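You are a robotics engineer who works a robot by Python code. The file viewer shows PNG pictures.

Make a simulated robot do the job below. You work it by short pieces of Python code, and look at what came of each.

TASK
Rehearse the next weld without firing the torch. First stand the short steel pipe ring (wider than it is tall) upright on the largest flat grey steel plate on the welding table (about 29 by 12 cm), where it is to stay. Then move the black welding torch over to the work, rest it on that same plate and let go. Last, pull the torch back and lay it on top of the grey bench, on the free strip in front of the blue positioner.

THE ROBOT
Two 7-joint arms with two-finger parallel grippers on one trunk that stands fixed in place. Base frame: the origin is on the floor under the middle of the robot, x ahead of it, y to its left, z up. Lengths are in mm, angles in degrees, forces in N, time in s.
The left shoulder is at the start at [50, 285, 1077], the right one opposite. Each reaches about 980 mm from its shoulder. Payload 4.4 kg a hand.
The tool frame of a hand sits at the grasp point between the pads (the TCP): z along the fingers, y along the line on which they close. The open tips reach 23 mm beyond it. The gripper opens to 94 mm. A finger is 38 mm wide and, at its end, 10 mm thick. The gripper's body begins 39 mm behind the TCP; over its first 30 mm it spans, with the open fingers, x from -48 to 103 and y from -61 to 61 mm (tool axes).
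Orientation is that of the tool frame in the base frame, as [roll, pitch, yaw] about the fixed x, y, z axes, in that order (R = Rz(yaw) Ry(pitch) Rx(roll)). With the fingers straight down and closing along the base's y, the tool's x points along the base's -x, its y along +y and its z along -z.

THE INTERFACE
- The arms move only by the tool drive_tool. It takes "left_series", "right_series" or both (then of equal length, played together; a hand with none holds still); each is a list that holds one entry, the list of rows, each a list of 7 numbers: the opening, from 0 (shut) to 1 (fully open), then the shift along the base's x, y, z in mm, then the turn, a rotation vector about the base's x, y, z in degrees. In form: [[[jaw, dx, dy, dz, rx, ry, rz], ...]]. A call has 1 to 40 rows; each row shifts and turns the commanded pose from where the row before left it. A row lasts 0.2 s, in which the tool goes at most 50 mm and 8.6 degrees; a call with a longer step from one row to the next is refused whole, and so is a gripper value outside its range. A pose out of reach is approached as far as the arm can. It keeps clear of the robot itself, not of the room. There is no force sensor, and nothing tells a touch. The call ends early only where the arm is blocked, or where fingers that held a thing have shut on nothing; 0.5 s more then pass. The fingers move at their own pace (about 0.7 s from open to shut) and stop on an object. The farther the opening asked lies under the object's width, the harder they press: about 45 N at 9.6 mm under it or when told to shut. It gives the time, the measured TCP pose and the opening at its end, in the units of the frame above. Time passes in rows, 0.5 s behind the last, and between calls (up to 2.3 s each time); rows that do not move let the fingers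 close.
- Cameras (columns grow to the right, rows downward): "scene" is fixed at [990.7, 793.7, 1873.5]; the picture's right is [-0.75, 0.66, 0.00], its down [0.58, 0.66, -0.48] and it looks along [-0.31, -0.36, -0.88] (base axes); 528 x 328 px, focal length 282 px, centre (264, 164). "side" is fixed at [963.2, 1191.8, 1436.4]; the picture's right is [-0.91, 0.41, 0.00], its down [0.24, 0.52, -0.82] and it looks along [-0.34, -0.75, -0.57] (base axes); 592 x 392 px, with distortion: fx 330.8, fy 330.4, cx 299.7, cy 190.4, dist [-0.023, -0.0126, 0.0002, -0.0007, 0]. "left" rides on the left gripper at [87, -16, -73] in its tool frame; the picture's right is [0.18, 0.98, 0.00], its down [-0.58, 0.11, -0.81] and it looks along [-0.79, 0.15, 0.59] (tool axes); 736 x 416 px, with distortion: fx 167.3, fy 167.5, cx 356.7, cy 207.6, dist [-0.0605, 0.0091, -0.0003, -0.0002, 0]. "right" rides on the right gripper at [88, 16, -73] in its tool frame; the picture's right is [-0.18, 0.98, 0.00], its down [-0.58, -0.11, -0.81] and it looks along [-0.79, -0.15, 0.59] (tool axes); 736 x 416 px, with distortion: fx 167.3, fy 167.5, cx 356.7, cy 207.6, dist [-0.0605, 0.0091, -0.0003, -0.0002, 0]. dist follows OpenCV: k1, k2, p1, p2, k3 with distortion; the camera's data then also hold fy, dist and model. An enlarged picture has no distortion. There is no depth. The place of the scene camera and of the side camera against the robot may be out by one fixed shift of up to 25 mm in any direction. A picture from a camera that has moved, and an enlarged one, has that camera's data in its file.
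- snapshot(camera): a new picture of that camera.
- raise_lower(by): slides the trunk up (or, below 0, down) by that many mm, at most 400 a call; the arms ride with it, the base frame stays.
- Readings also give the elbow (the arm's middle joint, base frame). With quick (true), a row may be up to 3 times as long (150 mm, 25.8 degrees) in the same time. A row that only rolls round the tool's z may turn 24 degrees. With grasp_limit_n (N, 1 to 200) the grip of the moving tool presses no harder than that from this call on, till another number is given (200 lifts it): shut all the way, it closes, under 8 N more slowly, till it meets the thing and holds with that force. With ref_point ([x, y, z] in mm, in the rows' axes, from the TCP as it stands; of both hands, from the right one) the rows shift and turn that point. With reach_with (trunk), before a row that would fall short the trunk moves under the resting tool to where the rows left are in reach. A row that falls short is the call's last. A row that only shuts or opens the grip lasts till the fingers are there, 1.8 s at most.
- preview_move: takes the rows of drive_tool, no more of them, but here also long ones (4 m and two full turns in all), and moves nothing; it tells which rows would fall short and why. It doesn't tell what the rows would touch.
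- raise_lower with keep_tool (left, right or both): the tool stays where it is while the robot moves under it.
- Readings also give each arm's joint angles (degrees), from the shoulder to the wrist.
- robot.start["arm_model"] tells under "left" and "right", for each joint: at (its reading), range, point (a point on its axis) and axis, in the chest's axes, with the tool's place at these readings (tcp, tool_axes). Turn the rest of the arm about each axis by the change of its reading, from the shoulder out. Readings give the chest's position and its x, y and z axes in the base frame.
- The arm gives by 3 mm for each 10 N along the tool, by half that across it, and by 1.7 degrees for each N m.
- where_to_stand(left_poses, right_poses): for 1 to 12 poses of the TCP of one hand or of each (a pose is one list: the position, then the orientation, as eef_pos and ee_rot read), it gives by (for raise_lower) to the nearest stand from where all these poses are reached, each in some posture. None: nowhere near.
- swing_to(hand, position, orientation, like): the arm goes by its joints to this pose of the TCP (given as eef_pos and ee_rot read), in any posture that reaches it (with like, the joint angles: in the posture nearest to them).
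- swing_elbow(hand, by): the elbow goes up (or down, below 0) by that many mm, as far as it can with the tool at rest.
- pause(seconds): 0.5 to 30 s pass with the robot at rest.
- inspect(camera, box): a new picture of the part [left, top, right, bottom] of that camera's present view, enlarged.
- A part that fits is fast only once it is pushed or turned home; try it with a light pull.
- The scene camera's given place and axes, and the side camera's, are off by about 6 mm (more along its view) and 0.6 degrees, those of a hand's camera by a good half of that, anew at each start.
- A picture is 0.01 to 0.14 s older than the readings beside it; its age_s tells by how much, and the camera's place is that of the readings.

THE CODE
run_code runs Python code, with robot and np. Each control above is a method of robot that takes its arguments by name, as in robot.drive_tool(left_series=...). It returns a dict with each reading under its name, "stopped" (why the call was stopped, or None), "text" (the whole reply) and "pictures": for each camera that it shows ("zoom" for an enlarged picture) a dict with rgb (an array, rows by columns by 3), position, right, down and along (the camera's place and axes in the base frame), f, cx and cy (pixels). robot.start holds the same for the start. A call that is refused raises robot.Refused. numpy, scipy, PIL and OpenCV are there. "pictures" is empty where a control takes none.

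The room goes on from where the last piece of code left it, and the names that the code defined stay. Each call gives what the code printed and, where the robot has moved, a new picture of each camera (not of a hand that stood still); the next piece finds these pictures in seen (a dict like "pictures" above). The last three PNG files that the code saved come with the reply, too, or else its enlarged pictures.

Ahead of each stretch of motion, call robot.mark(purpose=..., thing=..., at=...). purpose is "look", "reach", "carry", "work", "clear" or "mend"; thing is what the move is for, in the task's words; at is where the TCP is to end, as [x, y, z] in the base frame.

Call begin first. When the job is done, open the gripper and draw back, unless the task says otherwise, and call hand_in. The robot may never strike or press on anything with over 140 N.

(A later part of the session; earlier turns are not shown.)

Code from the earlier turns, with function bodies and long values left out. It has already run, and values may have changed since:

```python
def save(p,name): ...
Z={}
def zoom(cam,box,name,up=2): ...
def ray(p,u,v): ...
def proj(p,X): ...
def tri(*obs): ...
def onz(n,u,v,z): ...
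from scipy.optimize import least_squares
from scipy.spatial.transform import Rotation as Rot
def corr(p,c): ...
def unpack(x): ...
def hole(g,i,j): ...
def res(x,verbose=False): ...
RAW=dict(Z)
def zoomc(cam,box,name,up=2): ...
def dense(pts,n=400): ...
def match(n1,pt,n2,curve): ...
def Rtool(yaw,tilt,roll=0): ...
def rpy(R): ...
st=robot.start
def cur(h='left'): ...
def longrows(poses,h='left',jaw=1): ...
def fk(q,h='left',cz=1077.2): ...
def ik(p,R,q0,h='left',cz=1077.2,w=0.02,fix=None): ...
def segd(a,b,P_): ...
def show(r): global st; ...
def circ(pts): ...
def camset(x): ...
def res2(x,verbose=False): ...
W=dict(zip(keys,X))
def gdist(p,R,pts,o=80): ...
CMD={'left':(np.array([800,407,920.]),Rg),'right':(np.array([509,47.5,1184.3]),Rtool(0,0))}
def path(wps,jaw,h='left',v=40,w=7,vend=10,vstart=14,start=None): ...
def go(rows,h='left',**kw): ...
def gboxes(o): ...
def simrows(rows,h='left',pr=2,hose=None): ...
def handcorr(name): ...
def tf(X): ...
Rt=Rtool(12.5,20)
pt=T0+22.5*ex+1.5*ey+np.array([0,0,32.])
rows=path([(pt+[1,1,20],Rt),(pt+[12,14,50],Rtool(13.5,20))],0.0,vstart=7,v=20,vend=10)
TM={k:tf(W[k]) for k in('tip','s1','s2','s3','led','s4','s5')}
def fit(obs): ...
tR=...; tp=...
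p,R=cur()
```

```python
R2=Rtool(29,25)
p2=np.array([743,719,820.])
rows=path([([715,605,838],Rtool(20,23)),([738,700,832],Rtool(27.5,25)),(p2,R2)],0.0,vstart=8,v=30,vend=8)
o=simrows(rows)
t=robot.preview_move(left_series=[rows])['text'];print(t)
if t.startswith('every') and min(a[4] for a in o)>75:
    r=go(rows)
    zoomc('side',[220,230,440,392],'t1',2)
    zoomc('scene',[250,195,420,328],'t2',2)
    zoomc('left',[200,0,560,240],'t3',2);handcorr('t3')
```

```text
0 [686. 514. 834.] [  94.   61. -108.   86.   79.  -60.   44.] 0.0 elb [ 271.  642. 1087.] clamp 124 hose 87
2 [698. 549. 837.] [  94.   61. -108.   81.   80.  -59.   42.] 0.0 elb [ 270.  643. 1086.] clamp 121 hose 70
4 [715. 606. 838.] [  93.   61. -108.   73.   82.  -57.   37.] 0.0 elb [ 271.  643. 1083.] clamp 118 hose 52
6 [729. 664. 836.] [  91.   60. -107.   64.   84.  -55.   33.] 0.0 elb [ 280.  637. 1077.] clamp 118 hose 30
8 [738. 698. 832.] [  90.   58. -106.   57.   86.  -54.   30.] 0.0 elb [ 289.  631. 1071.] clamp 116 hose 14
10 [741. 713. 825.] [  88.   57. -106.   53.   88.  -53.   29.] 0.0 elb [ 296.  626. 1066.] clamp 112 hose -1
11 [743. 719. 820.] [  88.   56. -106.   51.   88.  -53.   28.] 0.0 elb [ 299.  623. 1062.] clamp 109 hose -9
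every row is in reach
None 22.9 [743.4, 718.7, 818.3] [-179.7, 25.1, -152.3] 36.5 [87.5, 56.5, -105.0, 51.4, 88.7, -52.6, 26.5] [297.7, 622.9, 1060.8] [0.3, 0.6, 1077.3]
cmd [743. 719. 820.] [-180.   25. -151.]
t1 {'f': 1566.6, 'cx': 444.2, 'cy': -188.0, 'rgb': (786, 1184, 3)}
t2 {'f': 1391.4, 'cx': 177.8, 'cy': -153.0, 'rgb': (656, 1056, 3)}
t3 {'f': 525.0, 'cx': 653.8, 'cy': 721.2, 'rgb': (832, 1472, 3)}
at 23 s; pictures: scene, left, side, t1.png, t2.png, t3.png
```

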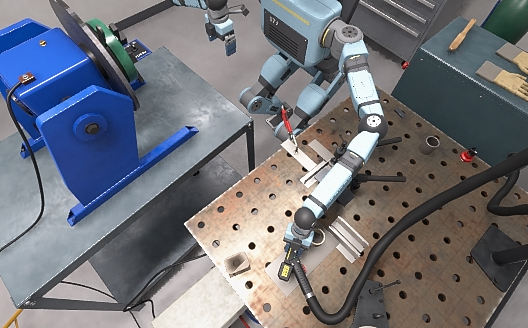

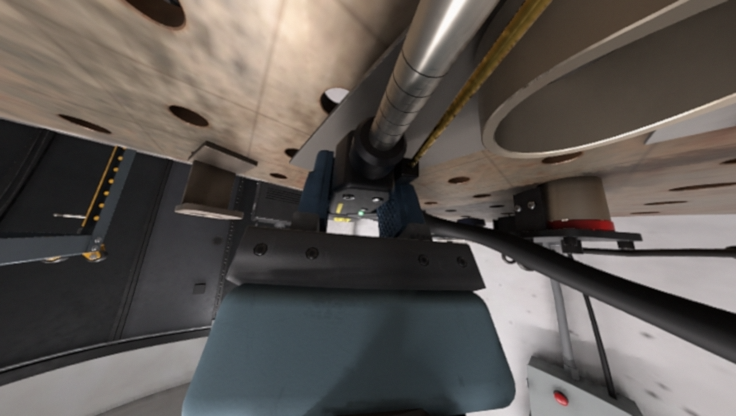

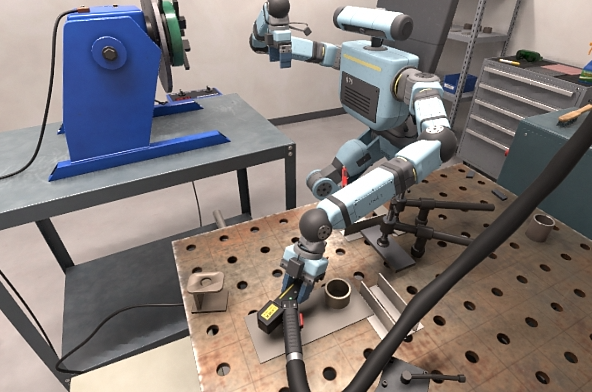

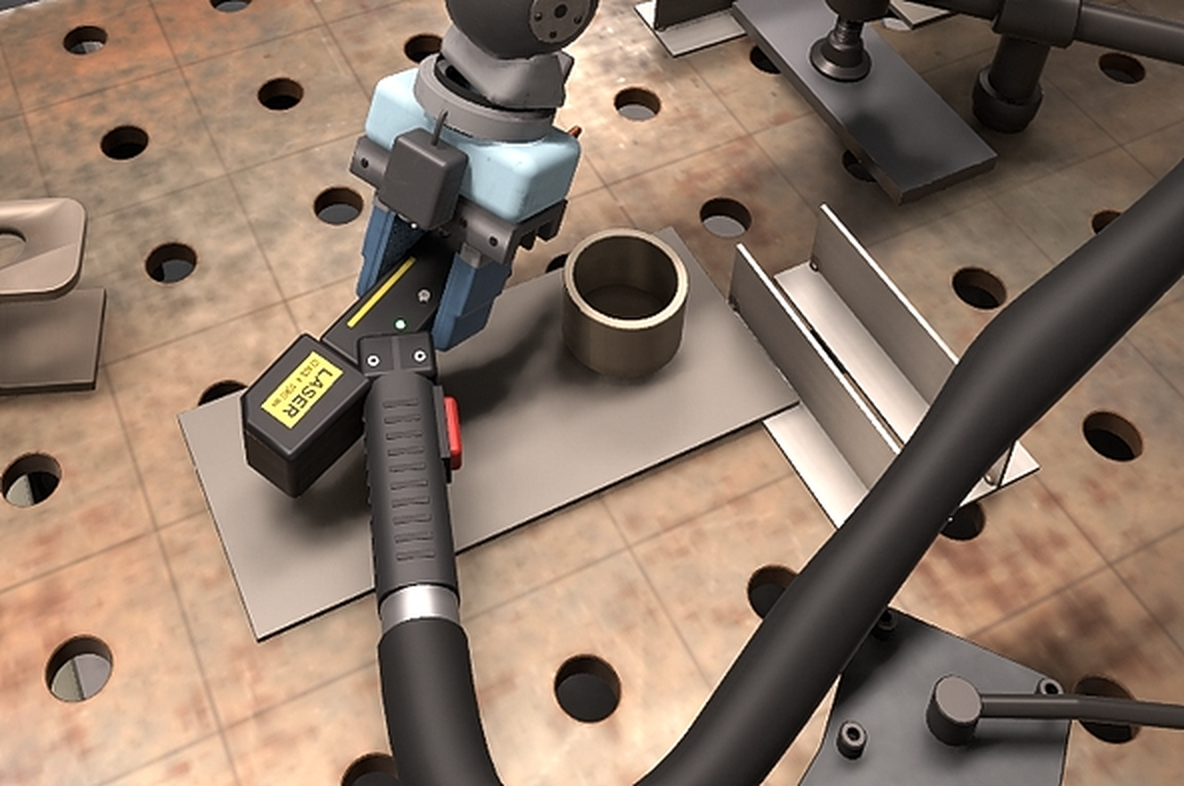

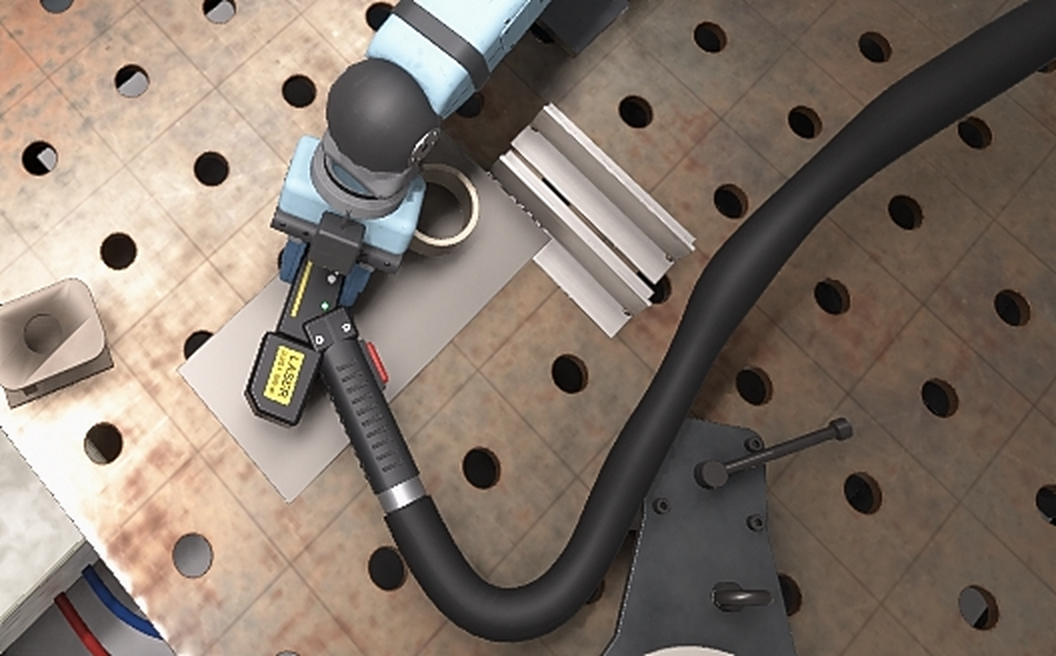

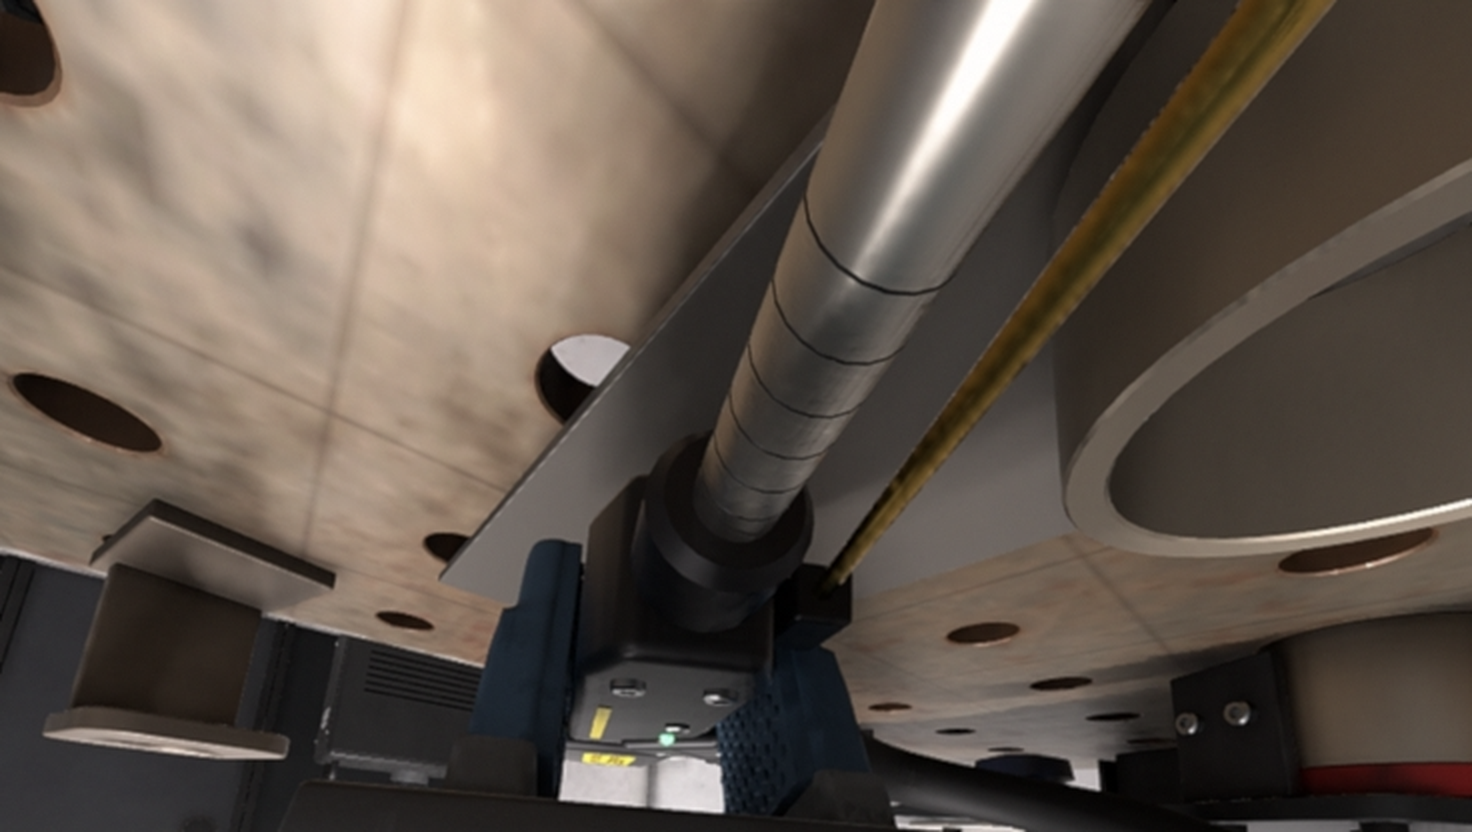

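```python
tp,tR=fit([('t1','tip',579,129),('t1','s3',424,295),('t1','led',400,324),('t1','s4',373,360),('t1','s5',420,356),('t1','lab1',293,427),('t1','lab2',261,406),('t1','collar',420,610),
('t2','s3',332,279),('t2','led',325,306),('t2','s4',320,340),('t2','s5',346,327),('t2','collar',402,497)])
print('rear bottom',tp+tR@[143,16,0],'collar',tp+tR@TM['collar'],'tip',tp+tR@TM['tip'])
hd=dense([(690,780),(760,690),(830,600),(900,510),(960,420),(1020,345),(1100,275),(1180,205)])
pl=dict(seen['left']);RAW['lf']=pl;handcorr('lf')
hl=dense([(428,220),(450,225),(480,234),(520,250),(570,273),(620,294),(680,317),(730,337)])
for p_ in[(440,560),(475,603),(515,614),(555,595),(590,550),(620,480),(655,420),(690,350),(725,280),(780,220),(850,160),(930,90),(1030,25)]:
    print(p_,match('t2',p_,'t1',hd),match('t2',p_,'lf',hl))
print('fixture edge',[onz('sc5',u,v,827) for u,v in[(348,265),(370,243),(350,420),(300,630),(540,270)]])
print([onz('sc5',u,v,752) for u,v in[(313,335),(313,443)]])
zoomc('left',[410,160,736,416],'t4',2);handcorr('t4')
zoomc('side',[320,310,440,392],'t5',2)
```

```text
torch [724.35 708.45 791.79  -1.26   1.65  27.45] rms 1.17
rear bottom [843.81 788.53 787.33] collar [815.25 867.93 809.98] tip [626.45 656.92 813.29]
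(440, 560) (array([775.1, 938. , 754.7]), np.float64(91.8)) (array([818.3, 920.4, 799.1]), np.float64(15.5))
(475, 603) (array([790.1, 962.2, 817.1]), np.float64(81.0)) (array([825.5, 950.7, 796.4]), np.float64(0.3))
(515, 614) (array([788.5, 975.5, 843.4]), np.float64(59.9)) (array([810.3, 972.8, 799.8]), np.float64(0.5))
(555, 595) (array([774.5, 980. , 844.2]), np.float64(30.8)) (array([782.8, 981.8, 808. ]), np.float64(0.4))
(590, 550) (array([749.2, 975.8, 830.8]), np.float64(0.0)) (array([747.2, 977.4, 820.6]), np.float64(0.5))
(620, 480) (array([703.5, 959.6, 841.4]), np.float64(0.1)) (array([703.3, 959.8, 839.6]), np.float64(0.4))
(655, 420) (array([662.2, 948. , 861.9]), np.float64(0.0)) (array([662.1, 948.2, 860.9]), np.float64(0.3))
(690, 350) (array([616.4, 932.2, 883.6]), np.float64(0.0)) (array([615.8, 932.5, 882. ]), np.float64(0.0))
(725, 280) (array([569.4, 916.7, 903.4]), np.float64(0.3)) (array([585.7, 921.3, 894.8]), np.float64(37.4))
(780, 220) (array([520.9, 913.4, 930. ]), np.float64(0.1)) (array([559.9, 924.8, 908.2]), np.float64(92.0))
(850, 160) (array([473.1, 912.3, 947.1]), np.float64(24.6)) (array([532.4, 934.6, 926.4]), np.float64(150.8))
(930, 90) (array([426.2, 908.6, 943.6]), np.float64(91.2)) (array([503.9, 944.2, 950. ]), np.float64(216.8))
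(1030, 25) (array([408.5, 916.5, 980.6]), np.float64(165.7)) (array([476.3, 962.6, 978.3]), np.float64(282.7))
fixture edge [array([660.2, 950.9, 827. ]), array([646.8, 951.5, 827. ]), array([704.6, 988.6, 827. ]), array([ 776.2, 1022.9,  827. ]), array([ 602.1, 1004.6,  827. ])]
[array([670.9, 969.7, 752. ]), array([703.7, 997.1, 752. ])]
t4 {'f': 491.8, 'cx': 162.6, 'cy': 152.6, 'rgb': (832, 1472, 3)}
t5 {'f': 3045.6, 'cx': -160.4, 'cy': -1106.4, 'rgb': (786, 1184, 3)}
at 23 s; pictures: t4.png, t5.png
```

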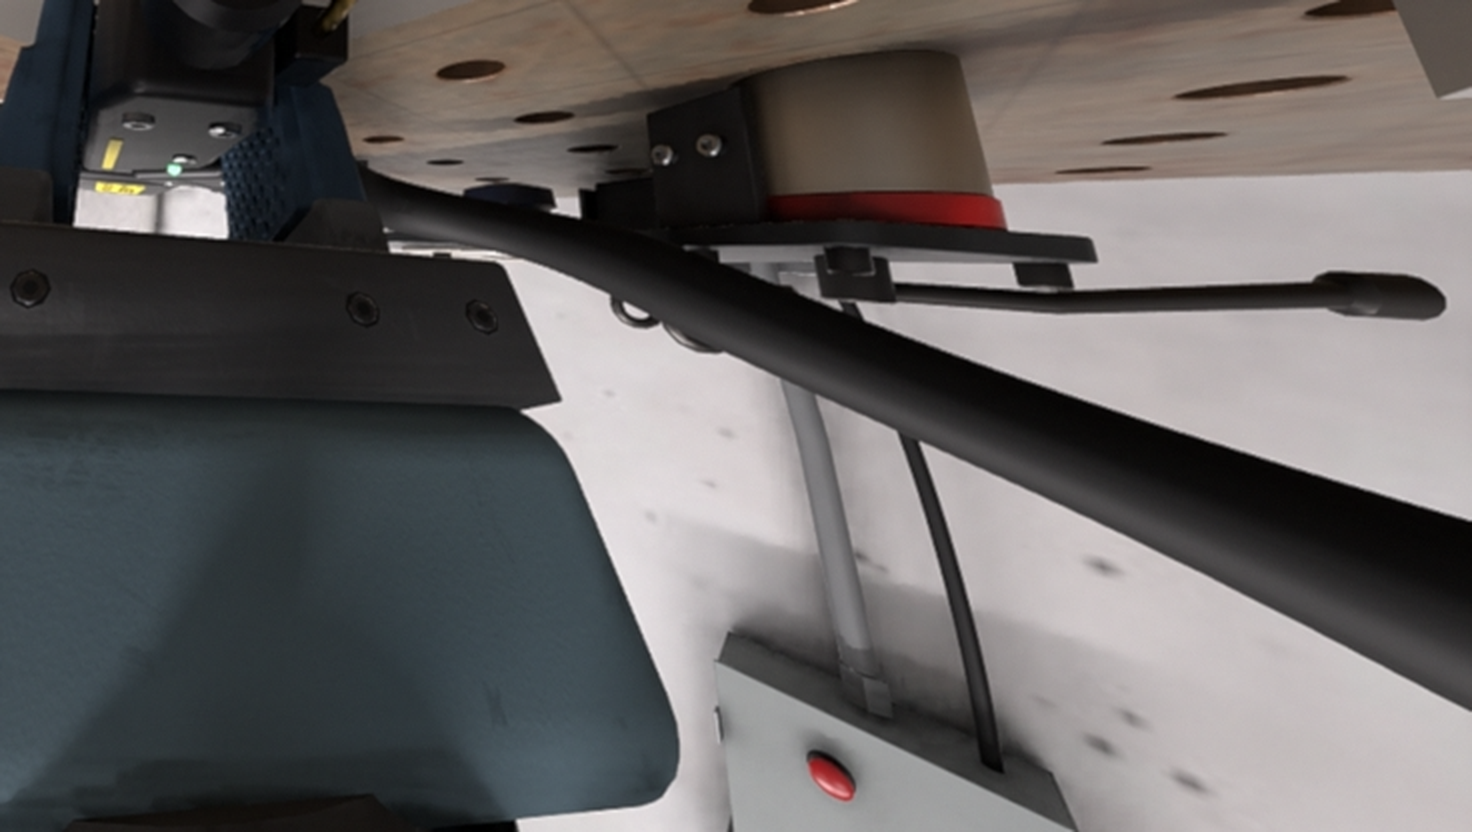

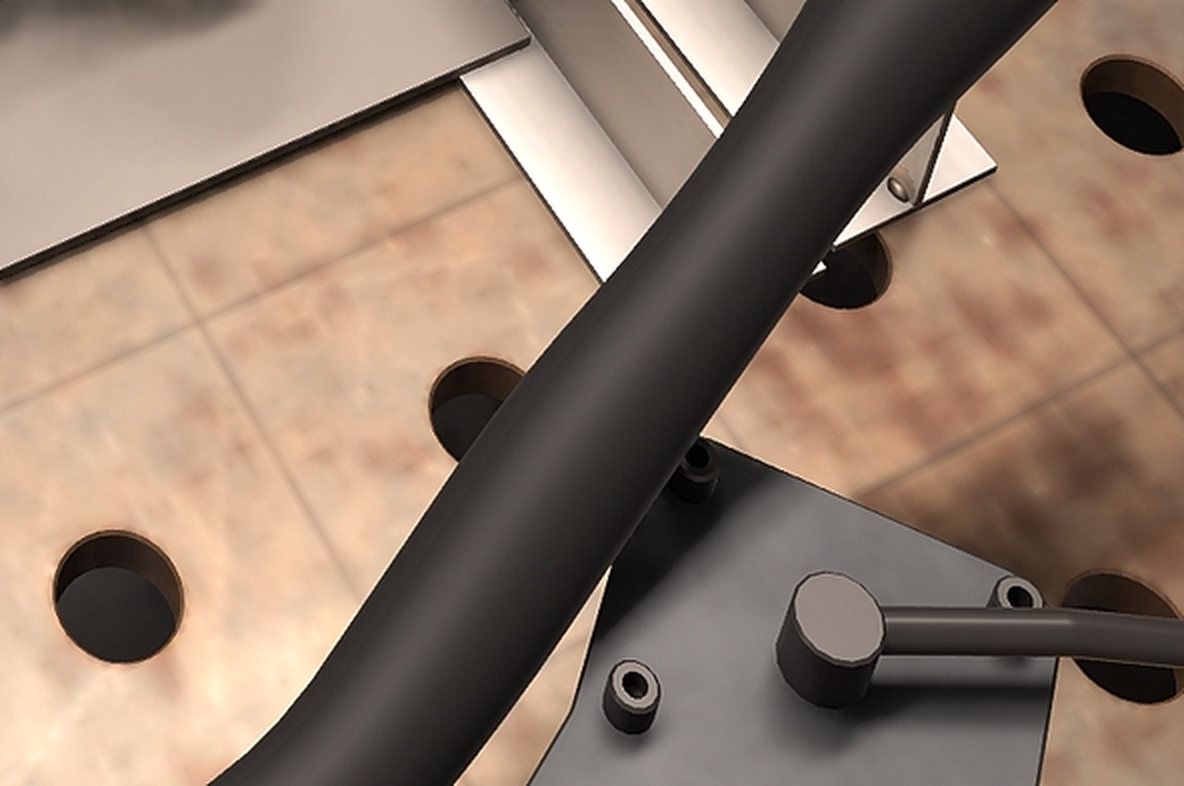

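```python
R3=Rtool(24,24)
p3=np.array([755,714,786.5])
robot.mark(purpose='carry',thing='black welding torch',at=[float(a) for a in p3])
rows=path([([754.5,714.2,799],R3),(p3,R3)],0.0,vstart=10,v=20,vend=4,w=4)
o=simrows(rows)
t=robot.preview_move(left_series=[rows])['text'];print(t)
if t.startswith('every') and min(a[4] for a in o)>70:
    r=go(rows)
    zoomc('side',[220,230,440,392],'t1',2)
    zoomc('scene',[250,195,420,328],'t2',2)
    zoomc('left',[200,0,560,240],'t3',2);handcorr('t3')
```

```text
0 [749. 716. 813.] [  86.   55. -105.   49.   90.  -53.   24.] 0.0 elb [ 307.  617. 1056.] clamp 103 hose -12
2 [755. 714. 798.] [  84.   53. -104.   46.   92.  -52.   19.] 0.0 elb [ 314.  611. 1047.] clamp 94 hose -17
4 [755. 714. 791.] [  84.   53. -103.   45.   93.  -51.   19.] 0.0 elb [ 316.  609. 1043.] clamp 89 hose -14
5 [755. 714. 786.] [  83.   53. -103.   45.   93.  -51.   19.] 0.0 elb [ 317.  608. 1041.] clamp 87 hose -13
every row is in reach
None 24.7 [753.2, 715.2, 789.2] [179.4, 25.1, -156.5] 36.5 [83.3, 53.5, -103.0, 46.3, 91.1, -50.2, 19.7] [315.4, 614.4, 1043.1] [-0.4, -0.2, 1077.2]
cmd [755.  714.  786.5] [-180.   24. -156.]
t1 {'f': 1566.6, 'cx': 444.2, 'cy': -188.0, 'rgb': (786, 1184, 3)}
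t2 {'f': 1391.4, 'cx': 177.8, 'cy': -153.0, 'rgb': (656, 1056, 3)}
t3 {'f': 525.0, 'cx': 653.8, 'cy': 721.2, 'rgb': (832, 1472, 3)}
at 25 s; pictures: scene, left, side, t1.png, t2.png, t3.png
```

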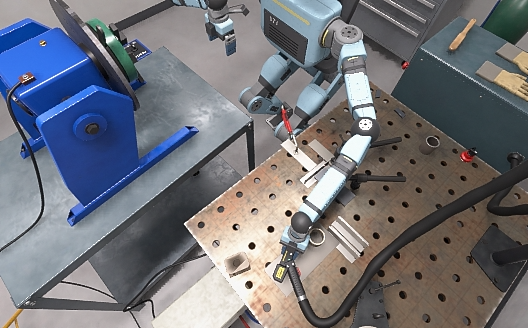

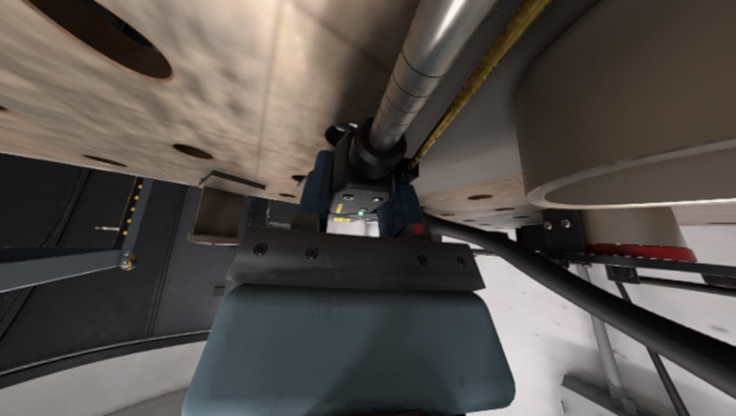

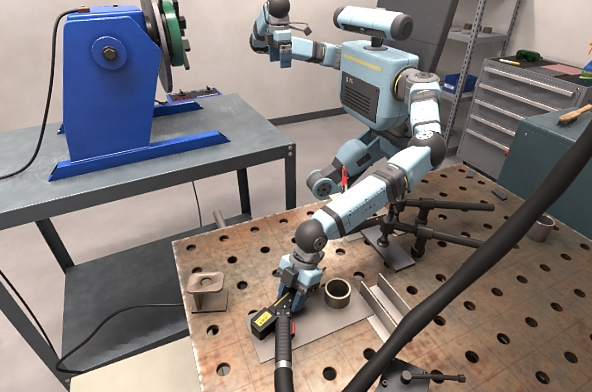

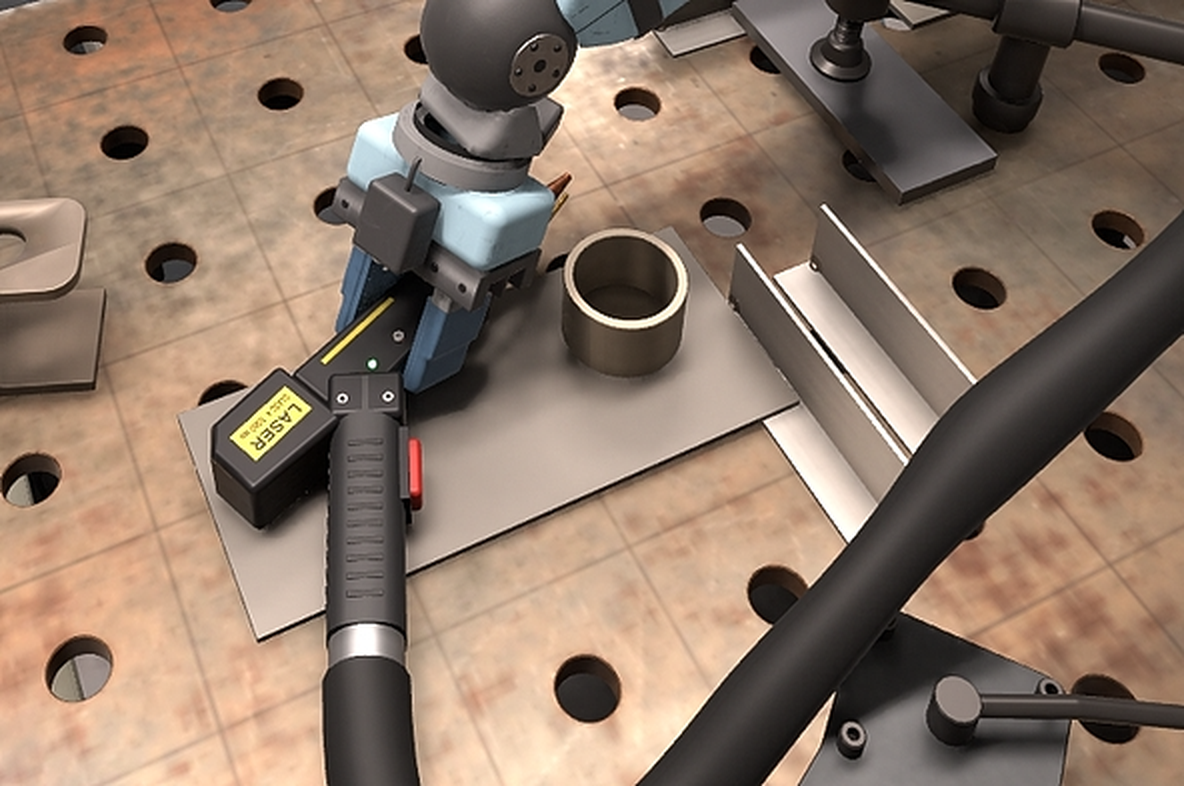

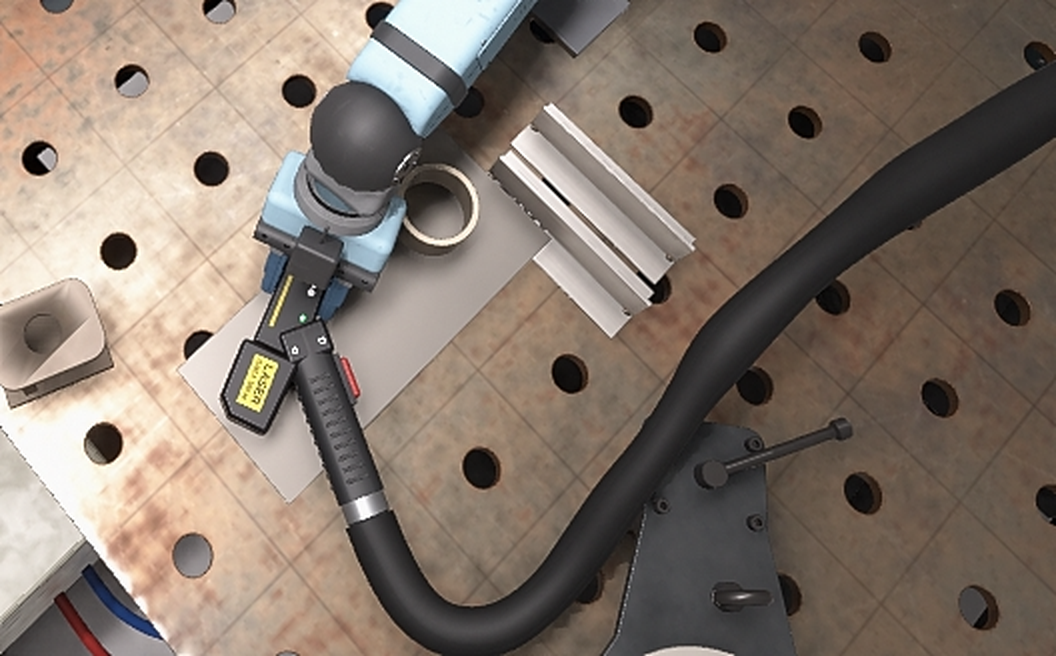

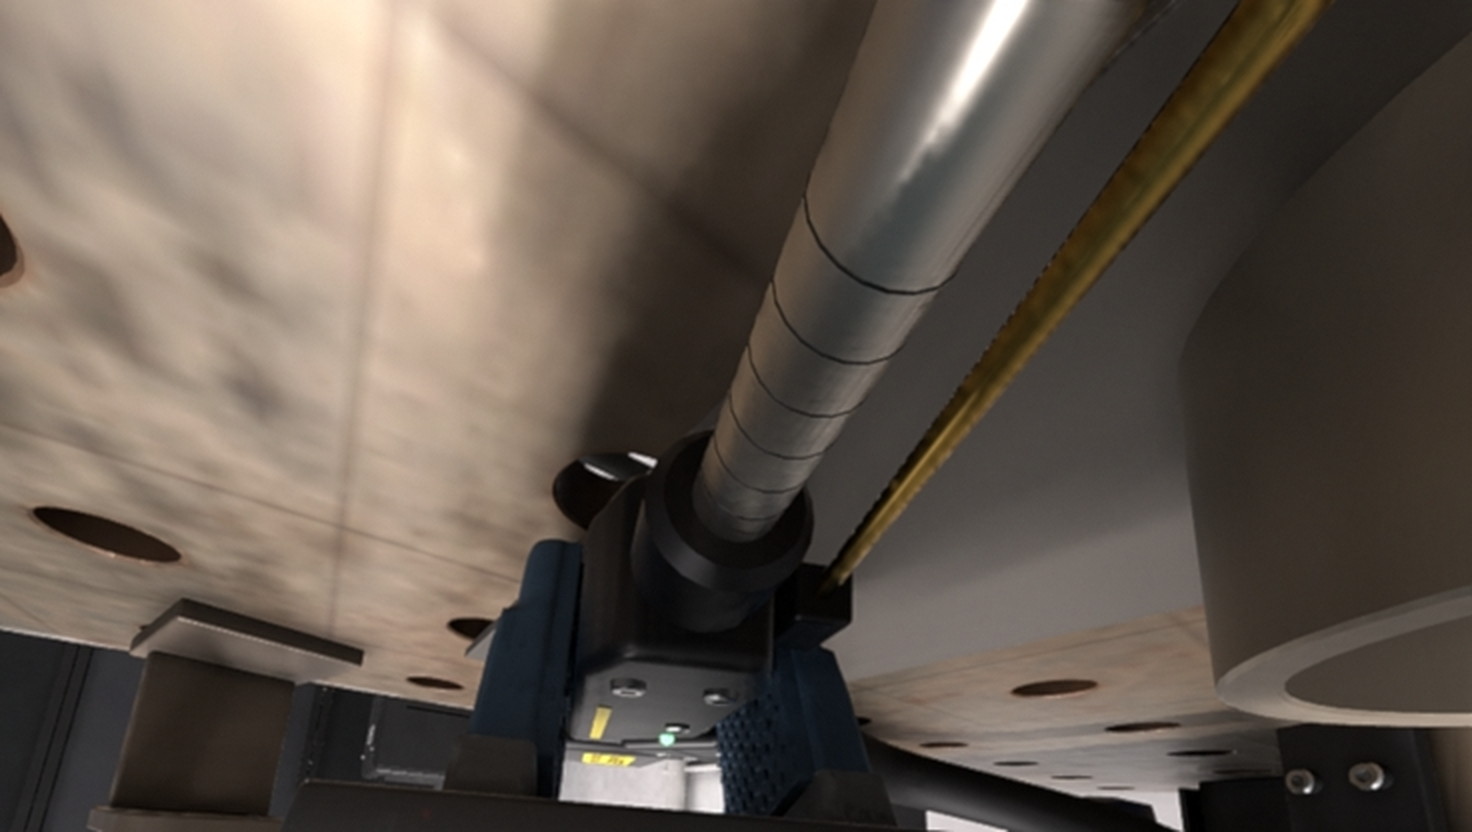

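```python
robot.mark(purpose='clear',thing='black welding torch',at=[735,705,842])
r=go([[0.46,0,0,0,0,0,0],[0.68,0,0,0,0,0,0]])
zoomc('side',[230,255,360,385],'t1',2)
zoomc('scene',[255,220,345,310],'t2',2)
zoomc('left',[200,0,560,240],'t3',2);handcorr('t3')
```

```text
None 26.1 [753.7, 715.4, 787.3] [-179.8, 23.8, -155.8] 64.4 [82.9, 52.8, -102.5, 44.6, 92.5, -51.4, 18.6] [317.7, 607.9, 1039.1] [-0.7, -0.3, 1077.1]
cmd [755.  714.  786.5] [-180.   24. -156.]
t1 {'f': 1964.2, 'cx': 619.4, 'cy': -384.6, 'rgb': (786, 1184, 3)}
t2 {'f': 2056.2, 'cx': 265.6, 'cy': -408.2, 'rgb': (656, 1056, 3)}
t3 {'f': 525.0, 'cx': 653.8, 'cy': 721.2, 'rgb': (832, 1472, 3)}
at 26 s; pictures: scene, left, side, t1.png, t2.png, t3.png
```

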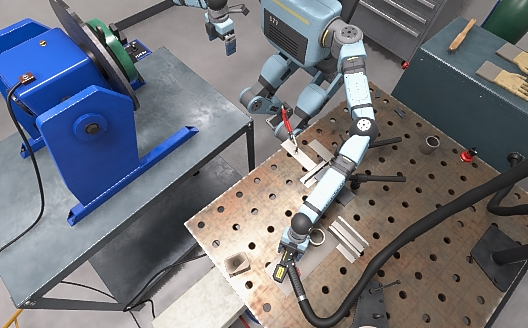

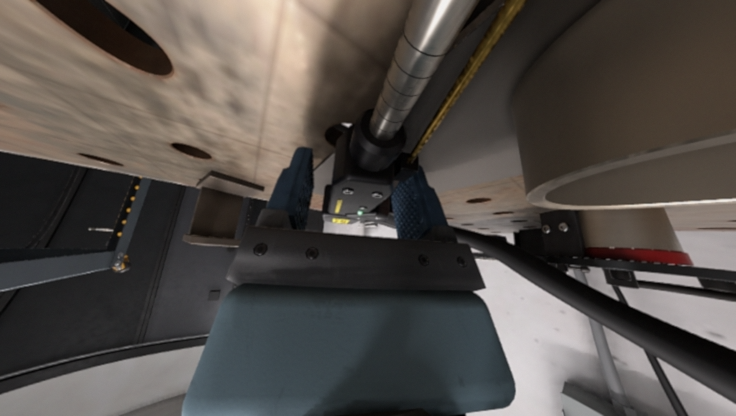

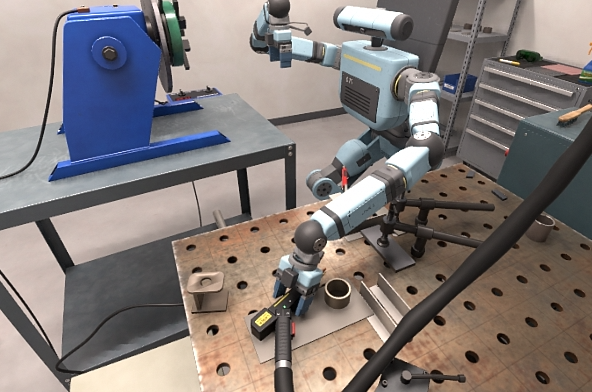

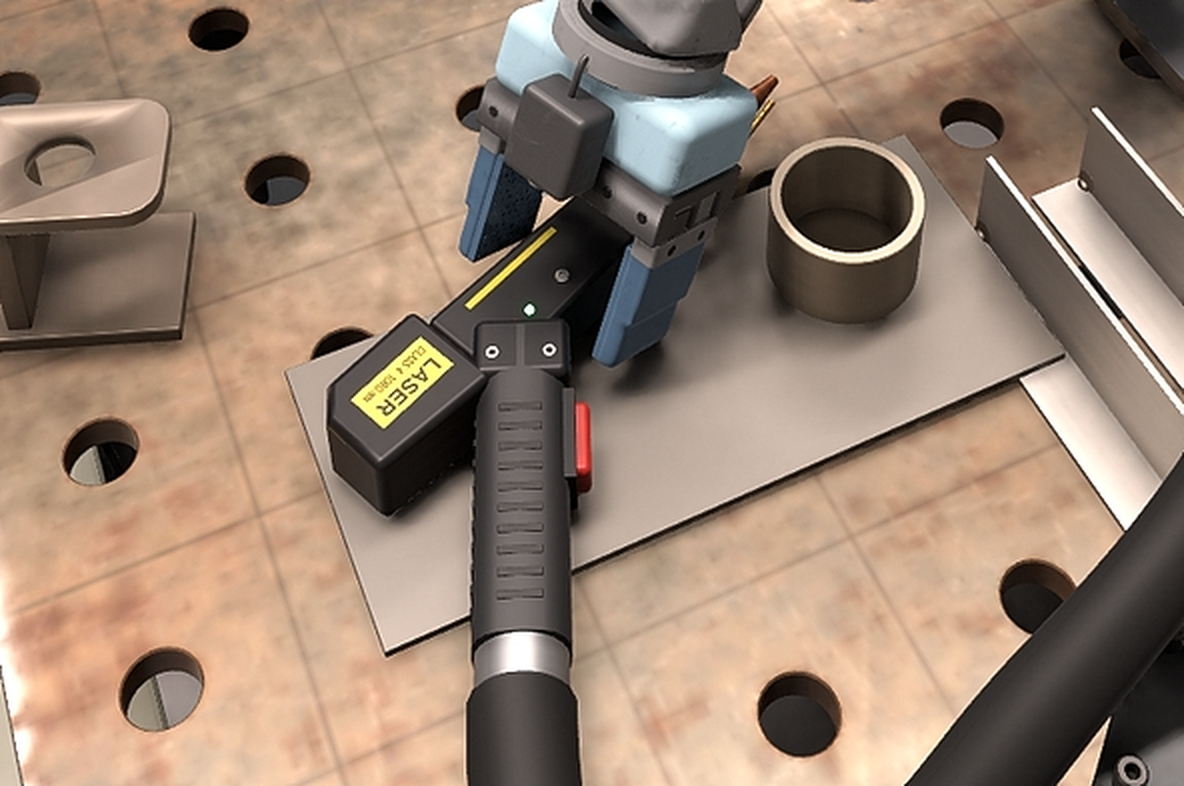

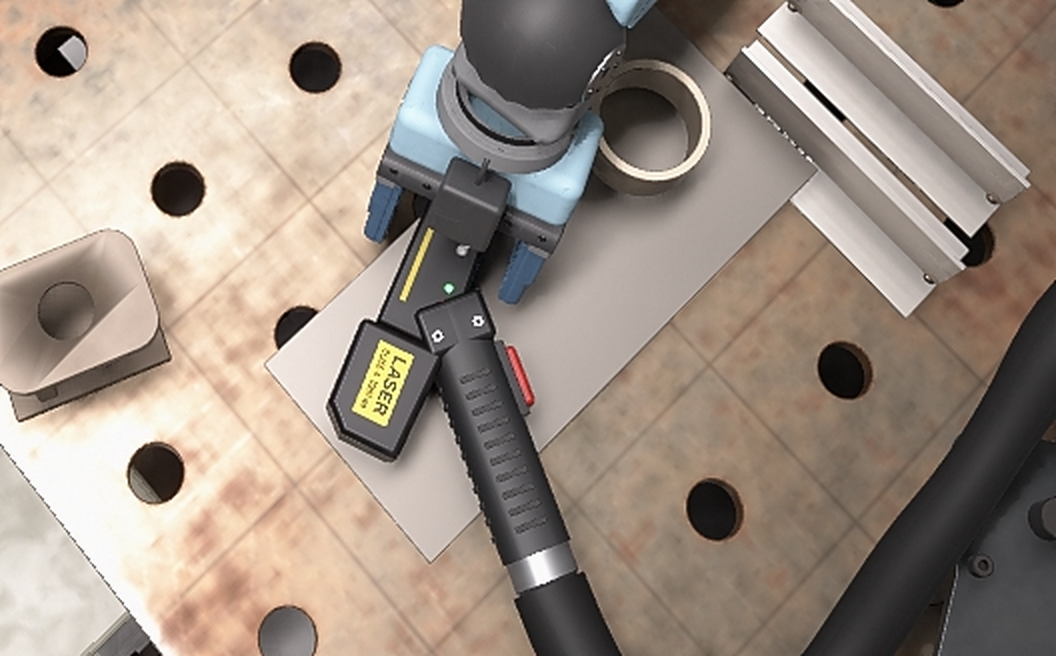

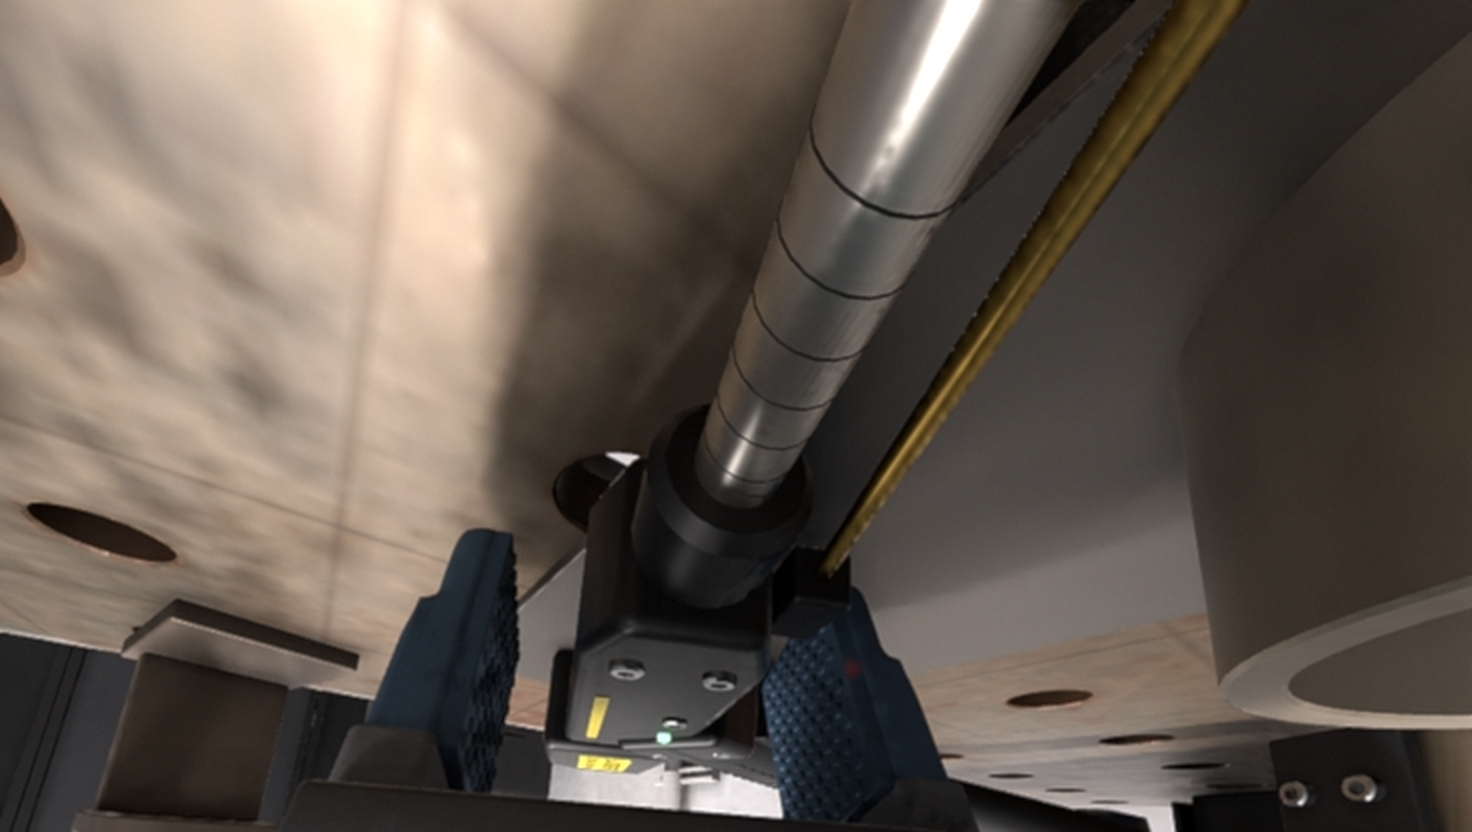

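```python
tp,tR=fit([('t1','tip',775,78),('t1','s3',562,275),('t1','led',530,309),('t1','s4',491,351),('t1','s5',549,349),('t1','lab1',385,429),('t1','lab2',350,400),('t1','collar',523,660),
('t2','s3',462,250),('t2','led',449,288),('t2','s4',438,336),('t2','s5',478,321),('t2','lab1',384,426),('t2','lab2',351,410),('t2','collar',543,569)])
print('tcp in torch',tR.T@(CMD['left'][0]-tp))
up=p3-R3[:,2]*75
rowsL=path([(up,Rtool(24,22))],0.68,vstart=10,v=30)
rowsR=path([([370,-120,1184.3],Rtool(0,0))],1.0,h='right')
o=simrows(rowsR,'right')
rowsL+= [[0.68,0,0,0,0,0,0]]*(len(rowsR)-len(rowsL))
t=robot.preview_move(left_series=[rowsL],right_series=[rowsR])['text'];print(t,len(rowsL),len(rowsR))
if t.startswith('every'):
    robot.mark(purpose='clear',thing='black welding torch',at=[float(a) for a in up])
    r=go(rowsL,right_series=[rowsR]);CMD['right']=(np.array([370,-120,1184.3]),Rtool(0,0));print(r['right_eef_pos'],r['right_elbow'])
    zoomc('side',[230,255,360,385],'t1',2)
    zoomc('scene',[255,220,345,310],'t2',2)
    zoomc('left',[200,0,560,240],'t3',2);handcorr('t3')
```

```text
torch [734.05 705.9  757.69   1.05   1.21  23.5 ] rms 0.97
tcp in torch [21.83 -0.38 29.29]
0 [ 500.   37. 1184.] [103.   8. -68.  88. -76. 114. -94.] 0.0 elb [ 456. -324. 1179.] clamp 684 hose 687
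2 [ 468.   -2. 1184.] [103.  14. -66.  97. -73. 114. -90.] 0.0 elb [ 450. -366. 1178.] clamp 705 hose 729
4 [ 421.  -59. 1184.] [103.  21. -64. 109. -67. 114. -85.] 0.0 elb [ 435. -421. 1176.] clamp 740 hose 792
6 [ 391.  -95. 1184.] [103.  26. -62. 115. -63. 114. -82.] 0.0 elb [ 422. -456. 1175.] clamp 765 hose 832
8 [ 376. -112. 1184.] [104.  29. -61. 118. -61. 114. -81.] 0.0 elb [ 414. -472. 1175.] clamp 778 hose 852
9 [ 370. -120. 1184.] [104.  30. -61. 119. -60. 114. -81.] 0.0 elb [ 410. -480. 1174.] clamp 784 hose 861
every row is in reach 10 10
None 28.5 [727.1, 702.1, 855.0] [180.0, 22.3, -155.9] 64.4 [90.8, 59.8, -103.5, 57.9, 87.9, -58.9, 24.9] [278.6, 639.4, 1074.6] [-0.7, -1.0, 1077.0]
cmd [727.13 701.59 855.02] [-180.   22. -156.]
[370.4, -120.2, 1184.4] [363.4, -509.0, 1248.0]
t1 {'f': 1964.2, 'cx': 619.4, 'cy': -384.6, 'rgb': (786, 1184, 3)}
t2 {'f': 2056.2, 'cx': 265.6, 'cy': -408.2, 'rgb': (656, 1056, 3)}
t3 {'f': 525.0, 'cx': 653.8, 'cy': 721.2, 'rgb': (832, 1472, 3)}
at 28 s; pictures: scene, right, left, side, t1.png, t2.png, t3.png
```

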